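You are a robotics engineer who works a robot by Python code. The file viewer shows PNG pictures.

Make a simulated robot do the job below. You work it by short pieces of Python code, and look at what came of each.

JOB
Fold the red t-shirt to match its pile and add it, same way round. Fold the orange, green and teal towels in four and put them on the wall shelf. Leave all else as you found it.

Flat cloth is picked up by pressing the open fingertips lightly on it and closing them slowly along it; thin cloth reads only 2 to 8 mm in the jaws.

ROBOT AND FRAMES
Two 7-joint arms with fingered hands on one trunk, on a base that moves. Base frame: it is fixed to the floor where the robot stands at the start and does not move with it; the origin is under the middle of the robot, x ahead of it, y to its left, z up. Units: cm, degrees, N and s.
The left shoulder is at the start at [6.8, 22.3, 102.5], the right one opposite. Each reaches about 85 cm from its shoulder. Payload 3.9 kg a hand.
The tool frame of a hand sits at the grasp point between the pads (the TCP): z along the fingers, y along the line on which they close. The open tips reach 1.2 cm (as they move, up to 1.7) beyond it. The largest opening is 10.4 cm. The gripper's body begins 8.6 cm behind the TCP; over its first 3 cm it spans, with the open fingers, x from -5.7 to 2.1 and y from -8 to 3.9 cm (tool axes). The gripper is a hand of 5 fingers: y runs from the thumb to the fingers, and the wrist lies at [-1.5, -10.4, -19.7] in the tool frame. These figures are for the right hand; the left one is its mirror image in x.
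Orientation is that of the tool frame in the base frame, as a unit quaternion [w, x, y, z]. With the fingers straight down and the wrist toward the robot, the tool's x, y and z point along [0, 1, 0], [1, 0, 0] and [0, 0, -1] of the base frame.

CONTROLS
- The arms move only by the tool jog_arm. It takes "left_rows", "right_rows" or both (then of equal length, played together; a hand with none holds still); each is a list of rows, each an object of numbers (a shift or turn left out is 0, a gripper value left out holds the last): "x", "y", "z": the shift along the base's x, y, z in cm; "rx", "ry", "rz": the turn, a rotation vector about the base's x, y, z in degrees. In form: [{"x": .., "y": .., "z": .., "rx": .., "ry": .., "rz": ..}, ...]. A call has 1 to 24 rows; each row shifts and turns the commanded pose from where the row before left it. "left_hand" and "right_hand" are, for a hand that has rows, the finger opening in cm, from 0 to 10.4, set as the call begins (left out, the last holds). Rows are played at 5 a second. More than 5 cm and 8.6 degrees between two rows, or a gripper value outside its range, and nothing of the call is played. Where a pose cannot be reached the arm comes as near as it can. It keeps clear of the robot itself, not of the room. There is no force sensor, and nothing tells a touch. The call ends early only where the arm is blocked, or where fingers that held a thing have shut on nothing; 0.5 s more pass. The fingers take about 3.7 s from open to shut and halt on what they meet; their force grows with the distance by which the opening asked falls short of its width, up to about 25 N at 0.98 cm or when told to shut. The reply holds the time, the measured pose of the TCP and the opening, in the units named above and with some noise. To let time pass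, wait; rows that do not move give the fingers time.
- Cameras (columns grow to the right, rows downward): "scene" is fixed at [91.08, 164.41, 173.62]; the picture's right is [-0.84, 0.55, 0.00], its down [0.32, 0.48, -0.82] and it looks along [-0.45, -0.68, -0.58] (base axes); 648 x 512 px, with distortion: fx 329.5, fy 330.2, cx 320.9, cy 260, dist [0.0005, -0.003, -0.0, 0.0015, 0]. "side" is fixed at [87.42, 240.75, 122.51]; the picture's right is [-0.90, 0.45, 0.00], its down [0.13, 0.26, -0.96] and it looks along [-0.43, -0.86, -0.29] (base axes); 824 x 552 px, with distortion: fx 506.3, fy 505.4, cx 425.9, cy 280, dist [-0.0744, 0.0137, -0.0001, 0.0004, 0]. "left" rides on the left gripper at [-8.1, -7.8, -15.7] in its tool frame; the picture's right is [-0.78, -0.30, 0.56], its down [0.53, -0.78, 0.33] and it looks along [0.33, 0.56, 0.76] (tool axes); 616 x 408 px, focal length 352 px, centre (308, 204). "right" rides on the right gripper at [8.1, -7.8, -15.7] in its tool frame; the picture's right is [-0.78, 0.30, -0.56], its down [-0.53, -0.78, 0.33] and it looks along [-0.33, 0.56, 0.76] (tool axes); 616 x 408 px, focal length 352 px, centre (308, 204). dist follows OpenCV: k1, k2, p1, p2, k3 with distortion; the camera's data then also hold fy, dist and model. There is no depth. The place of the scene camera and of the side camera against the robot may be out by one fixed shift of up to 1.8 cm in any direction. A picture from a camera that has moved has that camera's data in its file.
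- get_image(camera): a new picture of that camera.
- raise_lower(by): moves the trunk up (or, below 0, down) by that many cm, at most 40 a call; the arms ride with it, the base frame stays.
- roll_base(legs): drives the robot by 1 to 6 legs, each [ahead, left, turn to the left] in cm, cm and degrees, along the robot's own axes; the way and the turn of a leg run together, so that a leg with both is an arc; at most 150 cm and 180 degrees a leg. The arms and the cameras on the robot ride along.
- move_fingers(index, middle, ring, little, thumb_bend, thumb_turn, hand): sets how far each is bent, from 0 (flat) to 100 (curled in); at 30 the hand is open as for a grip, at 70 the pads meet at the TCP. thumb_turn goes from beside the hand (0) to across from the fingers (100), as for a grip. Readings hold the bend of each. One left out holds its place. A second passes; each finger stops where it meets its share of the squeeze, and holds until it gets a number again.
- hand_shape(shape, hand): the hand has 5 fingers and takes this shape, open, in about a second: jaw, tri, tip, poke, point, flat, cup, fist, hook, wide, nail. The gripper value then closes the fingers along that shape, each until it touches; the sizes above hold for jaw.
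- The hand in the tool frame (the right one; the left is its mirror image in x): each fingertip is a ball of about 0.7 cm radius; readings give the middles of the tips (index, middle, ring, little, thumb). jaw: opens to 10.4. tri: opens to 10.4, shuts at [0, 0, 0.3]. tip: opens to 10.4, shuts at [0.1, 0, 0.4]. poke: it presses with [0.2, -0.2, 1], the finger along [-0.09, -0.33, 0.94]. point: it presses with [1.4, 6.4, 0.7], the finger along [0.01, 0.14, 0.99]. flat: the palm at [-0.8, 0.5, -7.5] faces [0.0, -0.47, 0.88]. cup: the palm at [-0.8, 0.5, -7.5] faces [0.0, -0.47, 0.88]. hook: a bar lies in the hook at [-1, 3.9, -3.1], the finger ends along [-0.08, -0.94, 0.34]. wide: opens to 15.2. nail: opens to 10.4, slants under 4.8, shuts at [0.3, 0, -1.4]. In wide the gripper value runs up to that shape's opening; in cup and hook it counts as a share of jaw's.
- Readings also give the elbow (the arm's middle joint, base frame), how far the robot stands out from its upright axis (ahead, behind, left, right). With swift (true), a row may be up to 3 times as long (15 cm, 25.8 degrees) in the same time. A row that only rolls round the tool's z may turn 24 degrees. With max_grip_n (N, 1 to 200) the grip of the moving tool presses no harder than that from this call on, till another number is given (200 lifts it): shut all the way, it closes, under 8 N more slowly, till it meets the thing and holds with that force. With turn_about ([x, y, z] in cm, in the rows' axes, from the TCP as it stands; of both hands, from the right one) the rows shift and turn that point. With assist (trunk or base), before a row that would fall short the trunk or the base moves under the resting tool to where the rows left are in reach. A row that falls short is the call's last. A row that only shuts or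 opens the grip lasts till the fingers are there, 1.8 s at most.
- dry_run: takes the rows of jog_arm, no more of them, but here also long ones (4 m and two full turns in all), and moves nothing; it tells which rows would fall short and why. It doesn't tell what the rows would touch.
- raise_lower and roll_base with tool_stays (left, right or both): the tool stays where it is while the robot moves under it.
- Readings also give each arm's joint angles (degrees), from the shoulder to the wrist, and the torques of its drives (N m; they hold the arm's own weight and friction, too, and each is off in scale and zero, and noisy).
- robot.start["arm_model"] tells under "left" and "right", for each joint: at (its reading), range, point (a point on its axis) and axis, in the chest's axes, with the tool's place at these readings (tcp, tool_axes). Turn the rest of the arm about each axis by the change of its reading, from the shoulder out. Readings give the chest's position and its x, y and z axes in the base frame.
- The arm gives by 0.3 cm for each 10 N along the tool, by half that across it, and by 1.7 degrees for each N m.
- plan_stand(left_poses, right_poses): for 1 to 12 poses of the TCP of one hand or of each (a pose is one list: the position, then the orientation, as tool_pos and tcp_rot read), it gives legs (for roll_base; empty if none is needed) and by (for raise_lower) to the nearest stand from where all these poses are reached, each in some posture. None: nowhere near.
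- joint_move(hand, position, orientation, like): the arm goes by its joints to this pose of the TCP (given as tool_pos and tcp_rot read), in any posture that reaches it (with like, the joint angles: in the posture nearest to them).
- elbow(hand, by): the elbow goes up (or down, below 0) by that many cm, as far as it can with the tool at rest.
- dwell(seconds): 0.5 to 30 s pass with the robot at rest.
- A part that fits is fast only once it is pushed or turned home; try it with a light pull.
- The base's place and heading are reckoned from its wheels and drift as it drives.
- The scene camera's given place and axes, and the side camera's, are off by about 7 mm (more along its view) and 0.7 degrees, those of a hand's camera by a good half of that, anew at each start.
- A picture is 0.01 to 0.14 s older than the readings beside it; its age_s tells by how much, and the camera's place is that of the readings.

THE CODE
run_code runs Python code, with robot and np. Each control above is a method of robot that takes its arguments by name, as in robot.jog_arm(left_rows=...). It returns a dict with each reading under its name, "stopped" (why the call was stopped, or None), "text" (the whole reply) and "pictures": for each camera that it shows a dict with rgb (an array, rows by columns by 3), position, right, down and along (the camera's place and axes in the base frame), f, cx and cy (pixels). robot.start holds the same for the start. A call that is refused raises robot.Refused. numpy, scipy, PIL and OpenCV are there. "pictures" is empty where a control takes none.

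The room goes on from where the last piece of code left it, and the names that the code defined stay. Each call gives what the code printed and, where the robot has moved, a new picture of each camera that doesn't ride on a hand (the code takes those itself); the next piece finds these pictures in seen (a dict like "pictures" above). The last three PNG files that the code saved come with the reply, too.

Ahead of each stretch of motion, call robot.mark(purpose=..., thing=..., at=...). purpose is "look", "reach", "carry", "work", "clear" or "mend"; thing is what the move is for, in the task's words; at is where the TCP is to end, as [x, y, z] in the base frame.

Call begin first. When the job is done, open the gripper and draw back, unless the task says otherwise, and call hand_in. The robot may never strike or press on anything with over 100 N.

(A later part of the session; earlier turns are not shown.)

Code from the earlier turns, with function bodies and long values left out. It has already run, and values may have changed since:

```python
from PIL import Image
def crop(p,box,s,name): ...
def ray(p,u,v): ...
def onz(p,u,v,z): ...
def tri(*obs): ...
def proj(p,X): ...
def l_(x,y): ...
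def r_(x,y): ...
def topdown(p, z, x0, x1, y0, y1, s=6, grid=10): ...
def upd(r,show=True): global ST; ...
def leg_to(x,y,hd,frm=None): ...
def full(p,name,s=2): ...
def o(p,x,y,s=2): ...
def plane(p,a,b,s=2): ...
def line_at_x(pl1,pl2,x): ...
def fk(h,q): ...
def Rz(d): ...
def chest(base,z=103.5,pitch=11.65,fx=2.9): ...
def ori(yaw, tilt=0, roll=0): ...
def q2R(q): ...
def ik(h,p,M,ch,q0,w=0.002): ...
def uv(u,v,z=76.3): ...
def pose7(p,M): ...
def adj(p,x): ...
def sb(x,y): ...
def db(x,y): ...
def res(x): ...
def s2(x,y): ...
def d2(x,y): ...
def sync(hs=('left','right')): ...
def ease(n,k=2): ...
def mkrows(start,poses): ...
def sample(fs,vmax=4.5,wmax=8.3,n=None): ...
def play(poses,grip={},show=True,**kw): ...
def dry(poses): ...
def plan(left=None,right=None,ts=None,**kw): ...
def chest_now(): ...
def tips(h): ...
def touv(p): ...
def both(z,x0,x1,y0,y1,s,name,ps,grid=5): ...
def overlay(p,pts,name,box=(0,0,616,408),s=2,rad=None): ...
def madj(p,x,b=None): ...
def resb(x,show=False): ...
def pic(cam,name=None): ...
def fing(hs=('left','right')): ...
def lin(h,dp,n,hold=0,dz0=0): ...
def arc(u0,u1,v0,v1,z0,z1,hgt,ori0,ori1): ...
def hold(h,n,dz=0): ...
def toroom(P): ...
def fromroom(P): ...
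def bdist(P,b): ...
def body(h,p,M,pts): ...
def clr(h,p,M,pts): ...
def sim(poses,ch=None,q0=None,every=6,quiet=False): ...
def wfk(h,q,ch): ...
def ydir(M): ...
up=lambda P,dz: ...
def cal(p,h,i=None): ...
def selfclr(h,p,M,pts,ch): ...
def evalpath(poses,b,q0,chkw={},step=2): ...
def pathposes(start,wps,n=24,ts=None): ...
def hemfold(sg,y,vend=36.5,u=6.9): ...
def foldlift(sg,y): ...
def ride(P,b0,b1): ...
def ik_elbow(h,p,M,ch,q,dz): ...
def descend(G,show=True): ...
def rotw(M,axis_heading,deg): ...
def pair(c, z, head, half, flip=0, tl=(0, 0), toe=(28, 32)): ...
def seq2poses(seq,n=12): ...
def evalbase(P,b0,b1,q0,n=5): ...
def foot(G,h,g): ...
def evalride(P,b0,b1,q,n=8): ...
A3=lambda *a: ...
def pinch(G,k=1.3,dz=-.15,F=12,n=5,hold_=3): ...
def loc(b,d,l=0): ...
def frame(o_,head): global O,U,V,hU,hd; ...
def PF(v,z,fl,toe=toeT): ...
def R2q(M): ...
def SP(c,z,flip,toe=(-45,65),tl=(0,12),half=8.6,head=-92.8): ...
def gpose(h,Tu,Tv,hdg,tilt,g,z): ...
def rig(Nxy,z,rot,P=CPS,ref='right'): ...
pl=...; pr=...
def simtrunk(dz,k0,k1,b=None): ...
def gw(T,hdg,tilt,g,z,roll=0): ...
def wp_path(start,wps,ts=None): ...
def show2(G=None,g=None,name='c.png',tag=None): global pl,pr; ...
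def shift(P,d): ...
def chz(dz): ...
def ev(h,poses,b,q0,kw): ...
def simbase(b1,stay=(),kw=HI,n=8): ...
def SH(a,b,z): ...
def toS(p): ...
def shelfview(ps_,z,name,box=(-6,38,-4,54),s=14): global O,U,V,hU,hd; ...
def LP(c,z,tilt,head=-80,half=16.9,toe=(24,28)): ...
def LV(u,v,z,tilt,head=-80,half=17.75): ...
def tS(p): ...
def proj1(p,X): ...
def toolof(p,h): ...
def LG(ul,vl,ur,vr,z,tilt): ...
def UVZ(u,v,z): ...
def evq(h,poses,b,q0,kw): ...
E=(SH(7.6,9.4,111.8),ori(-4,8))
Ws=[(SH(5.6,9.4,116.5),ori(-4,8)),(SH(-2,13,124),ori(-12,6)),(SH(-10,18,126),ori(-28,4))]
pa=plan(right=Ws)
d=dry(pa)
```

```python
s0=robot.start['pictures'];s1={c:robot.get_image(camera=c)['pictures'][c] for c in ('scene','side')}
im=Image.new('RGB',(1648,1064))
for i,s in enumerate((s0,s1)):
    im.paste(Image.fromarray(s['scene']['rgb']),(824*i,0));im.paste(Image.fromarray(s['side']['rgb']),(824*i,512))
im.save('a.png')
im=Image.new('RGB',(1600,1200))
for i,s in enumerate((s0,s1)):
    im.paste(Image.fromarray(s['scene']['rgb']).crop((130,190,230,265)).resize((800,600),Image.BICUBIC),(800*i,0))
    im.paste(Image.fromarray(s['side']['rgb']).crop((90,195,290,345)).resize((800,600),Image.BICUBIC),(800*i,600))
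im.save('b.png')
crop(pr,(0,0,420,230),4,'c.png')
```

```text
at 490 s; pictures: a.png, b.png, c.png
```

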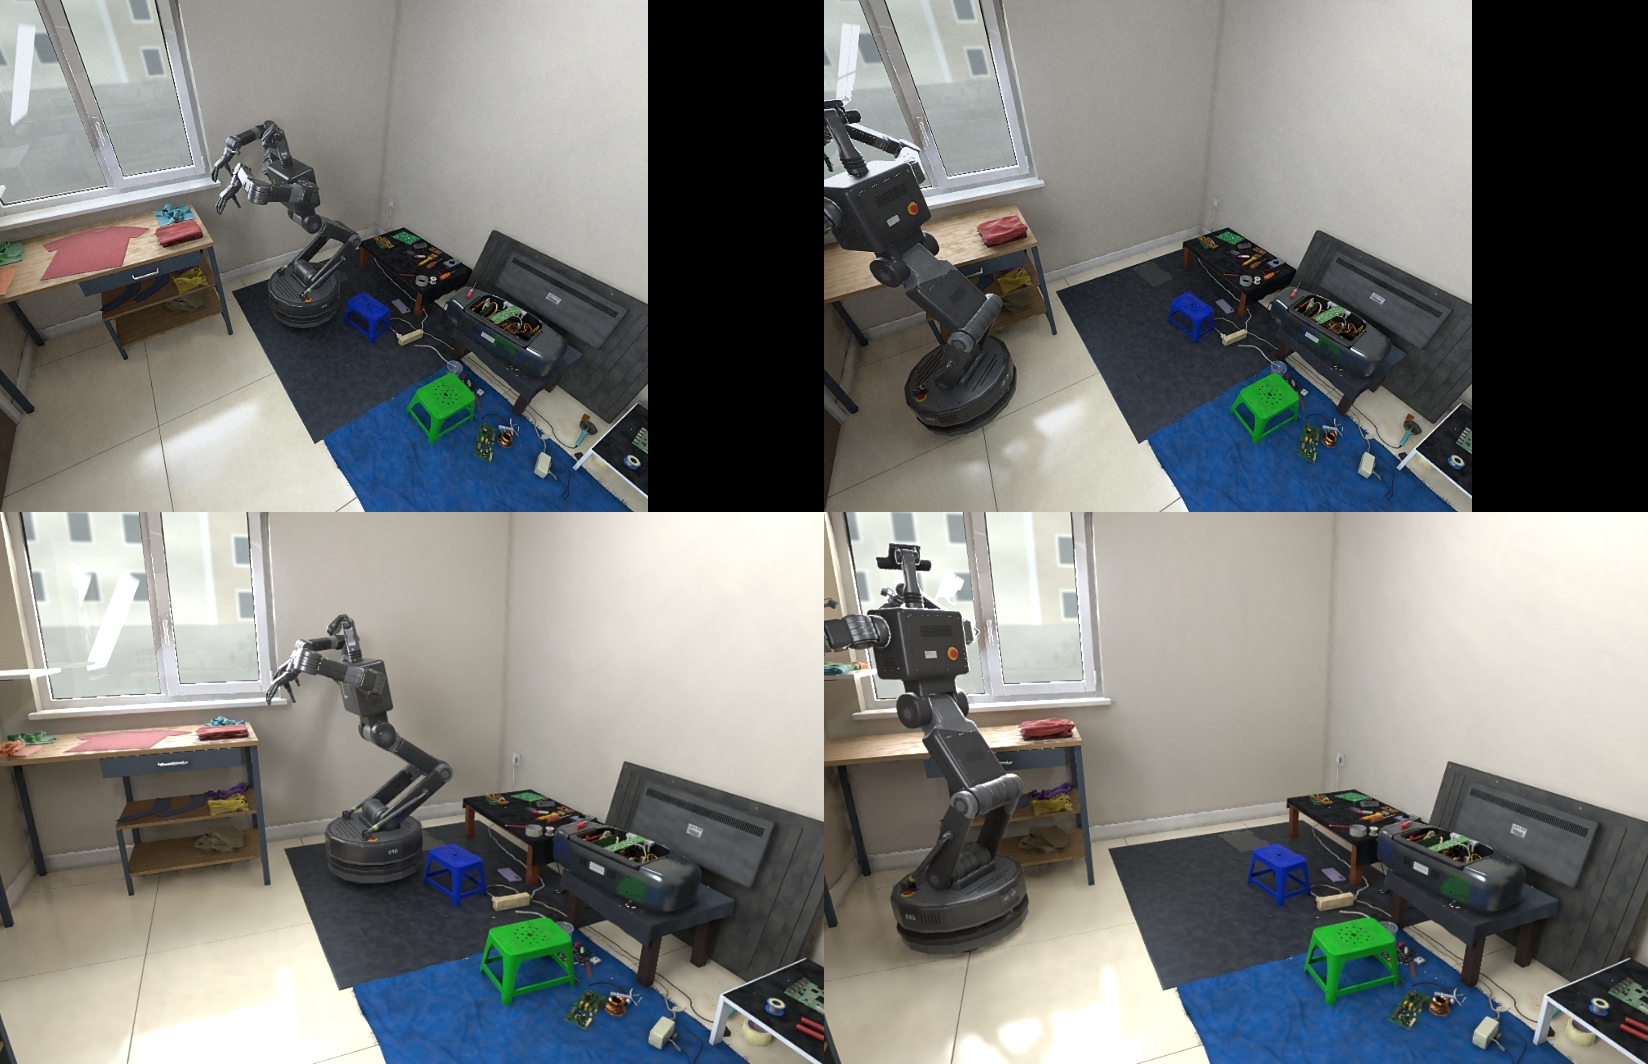

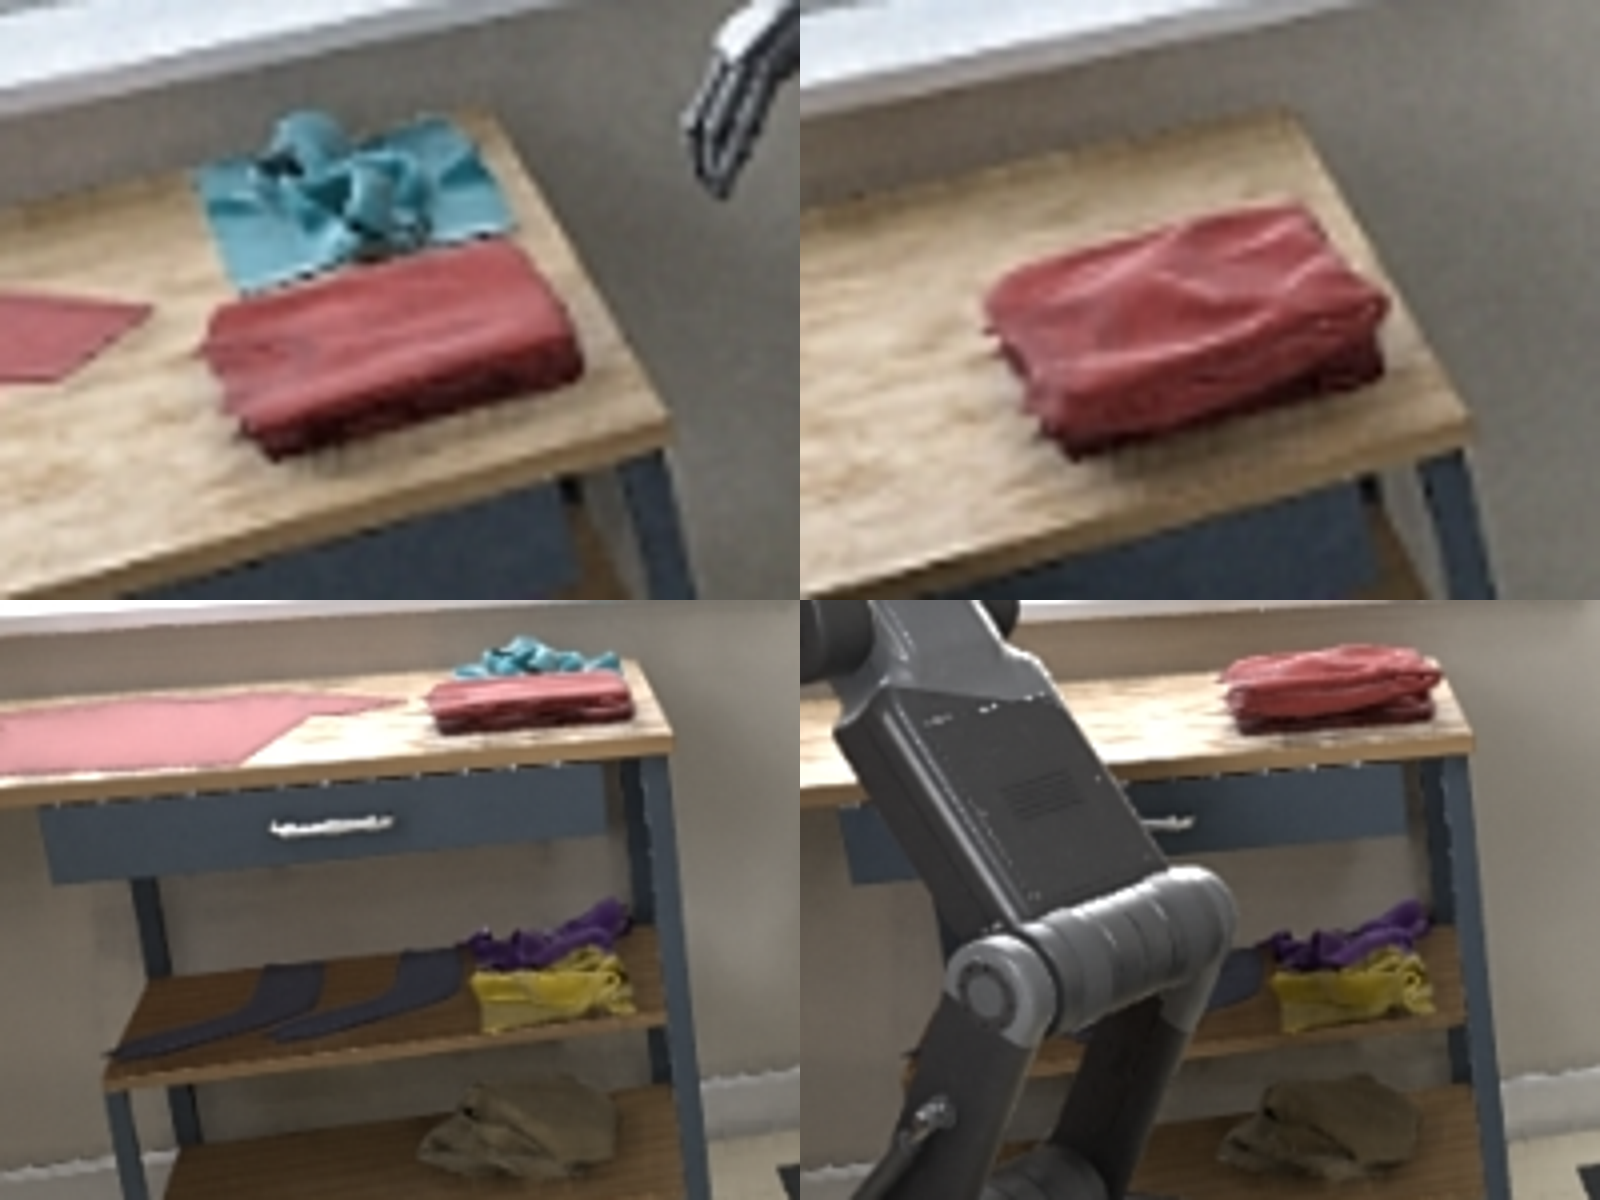

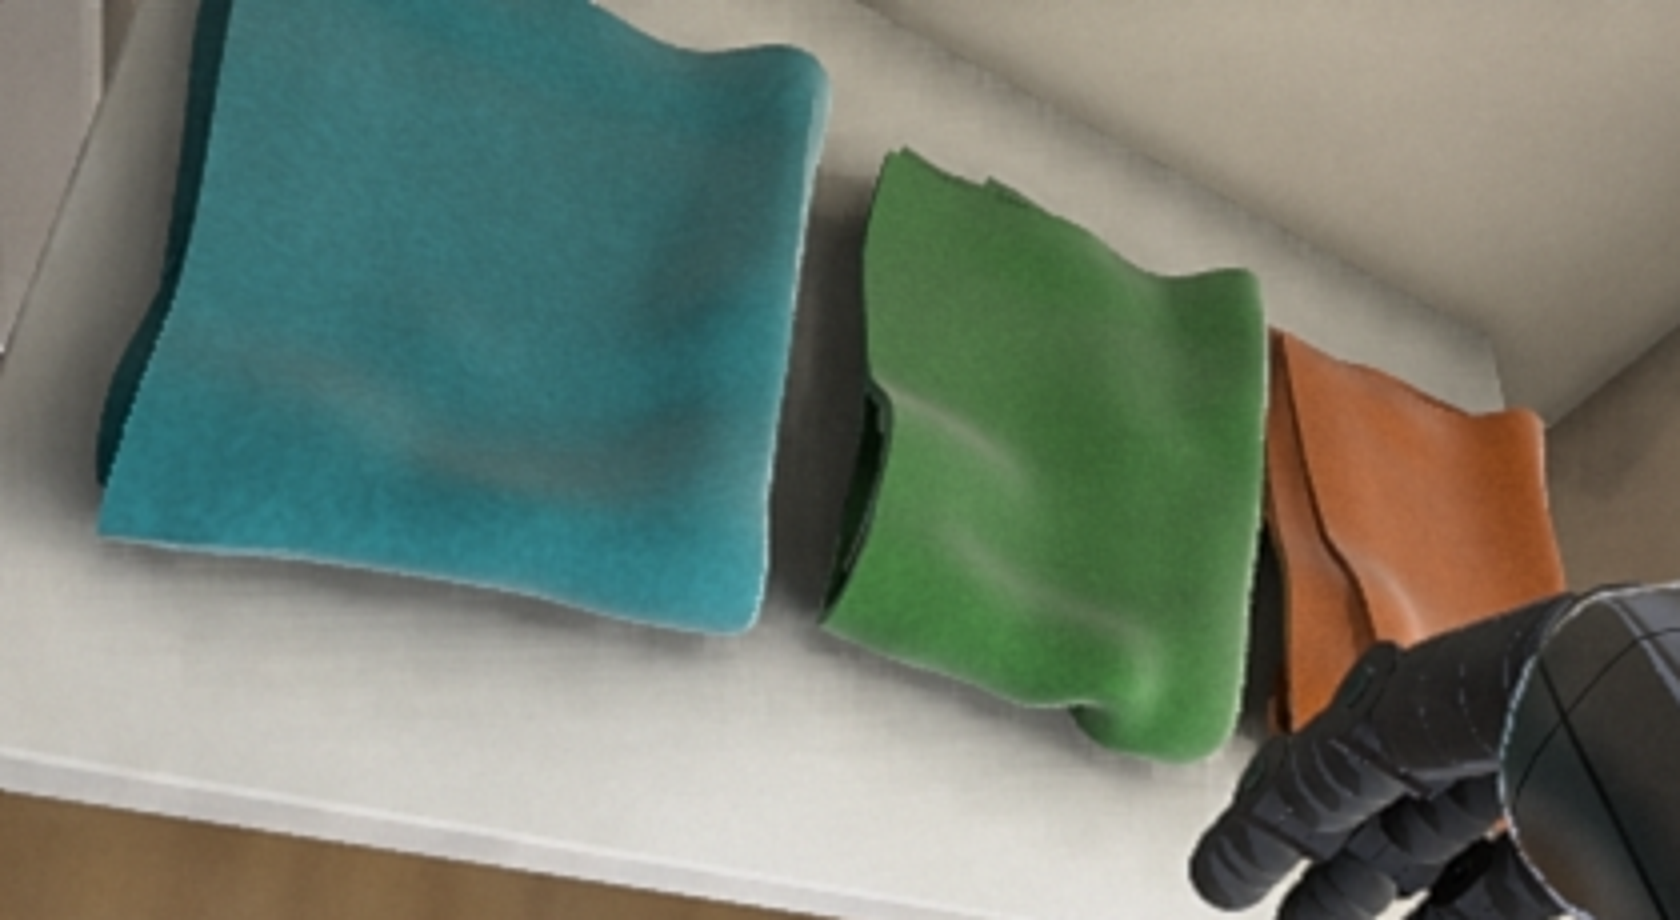

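Request:
hand_in()

```text
Handed in.
```

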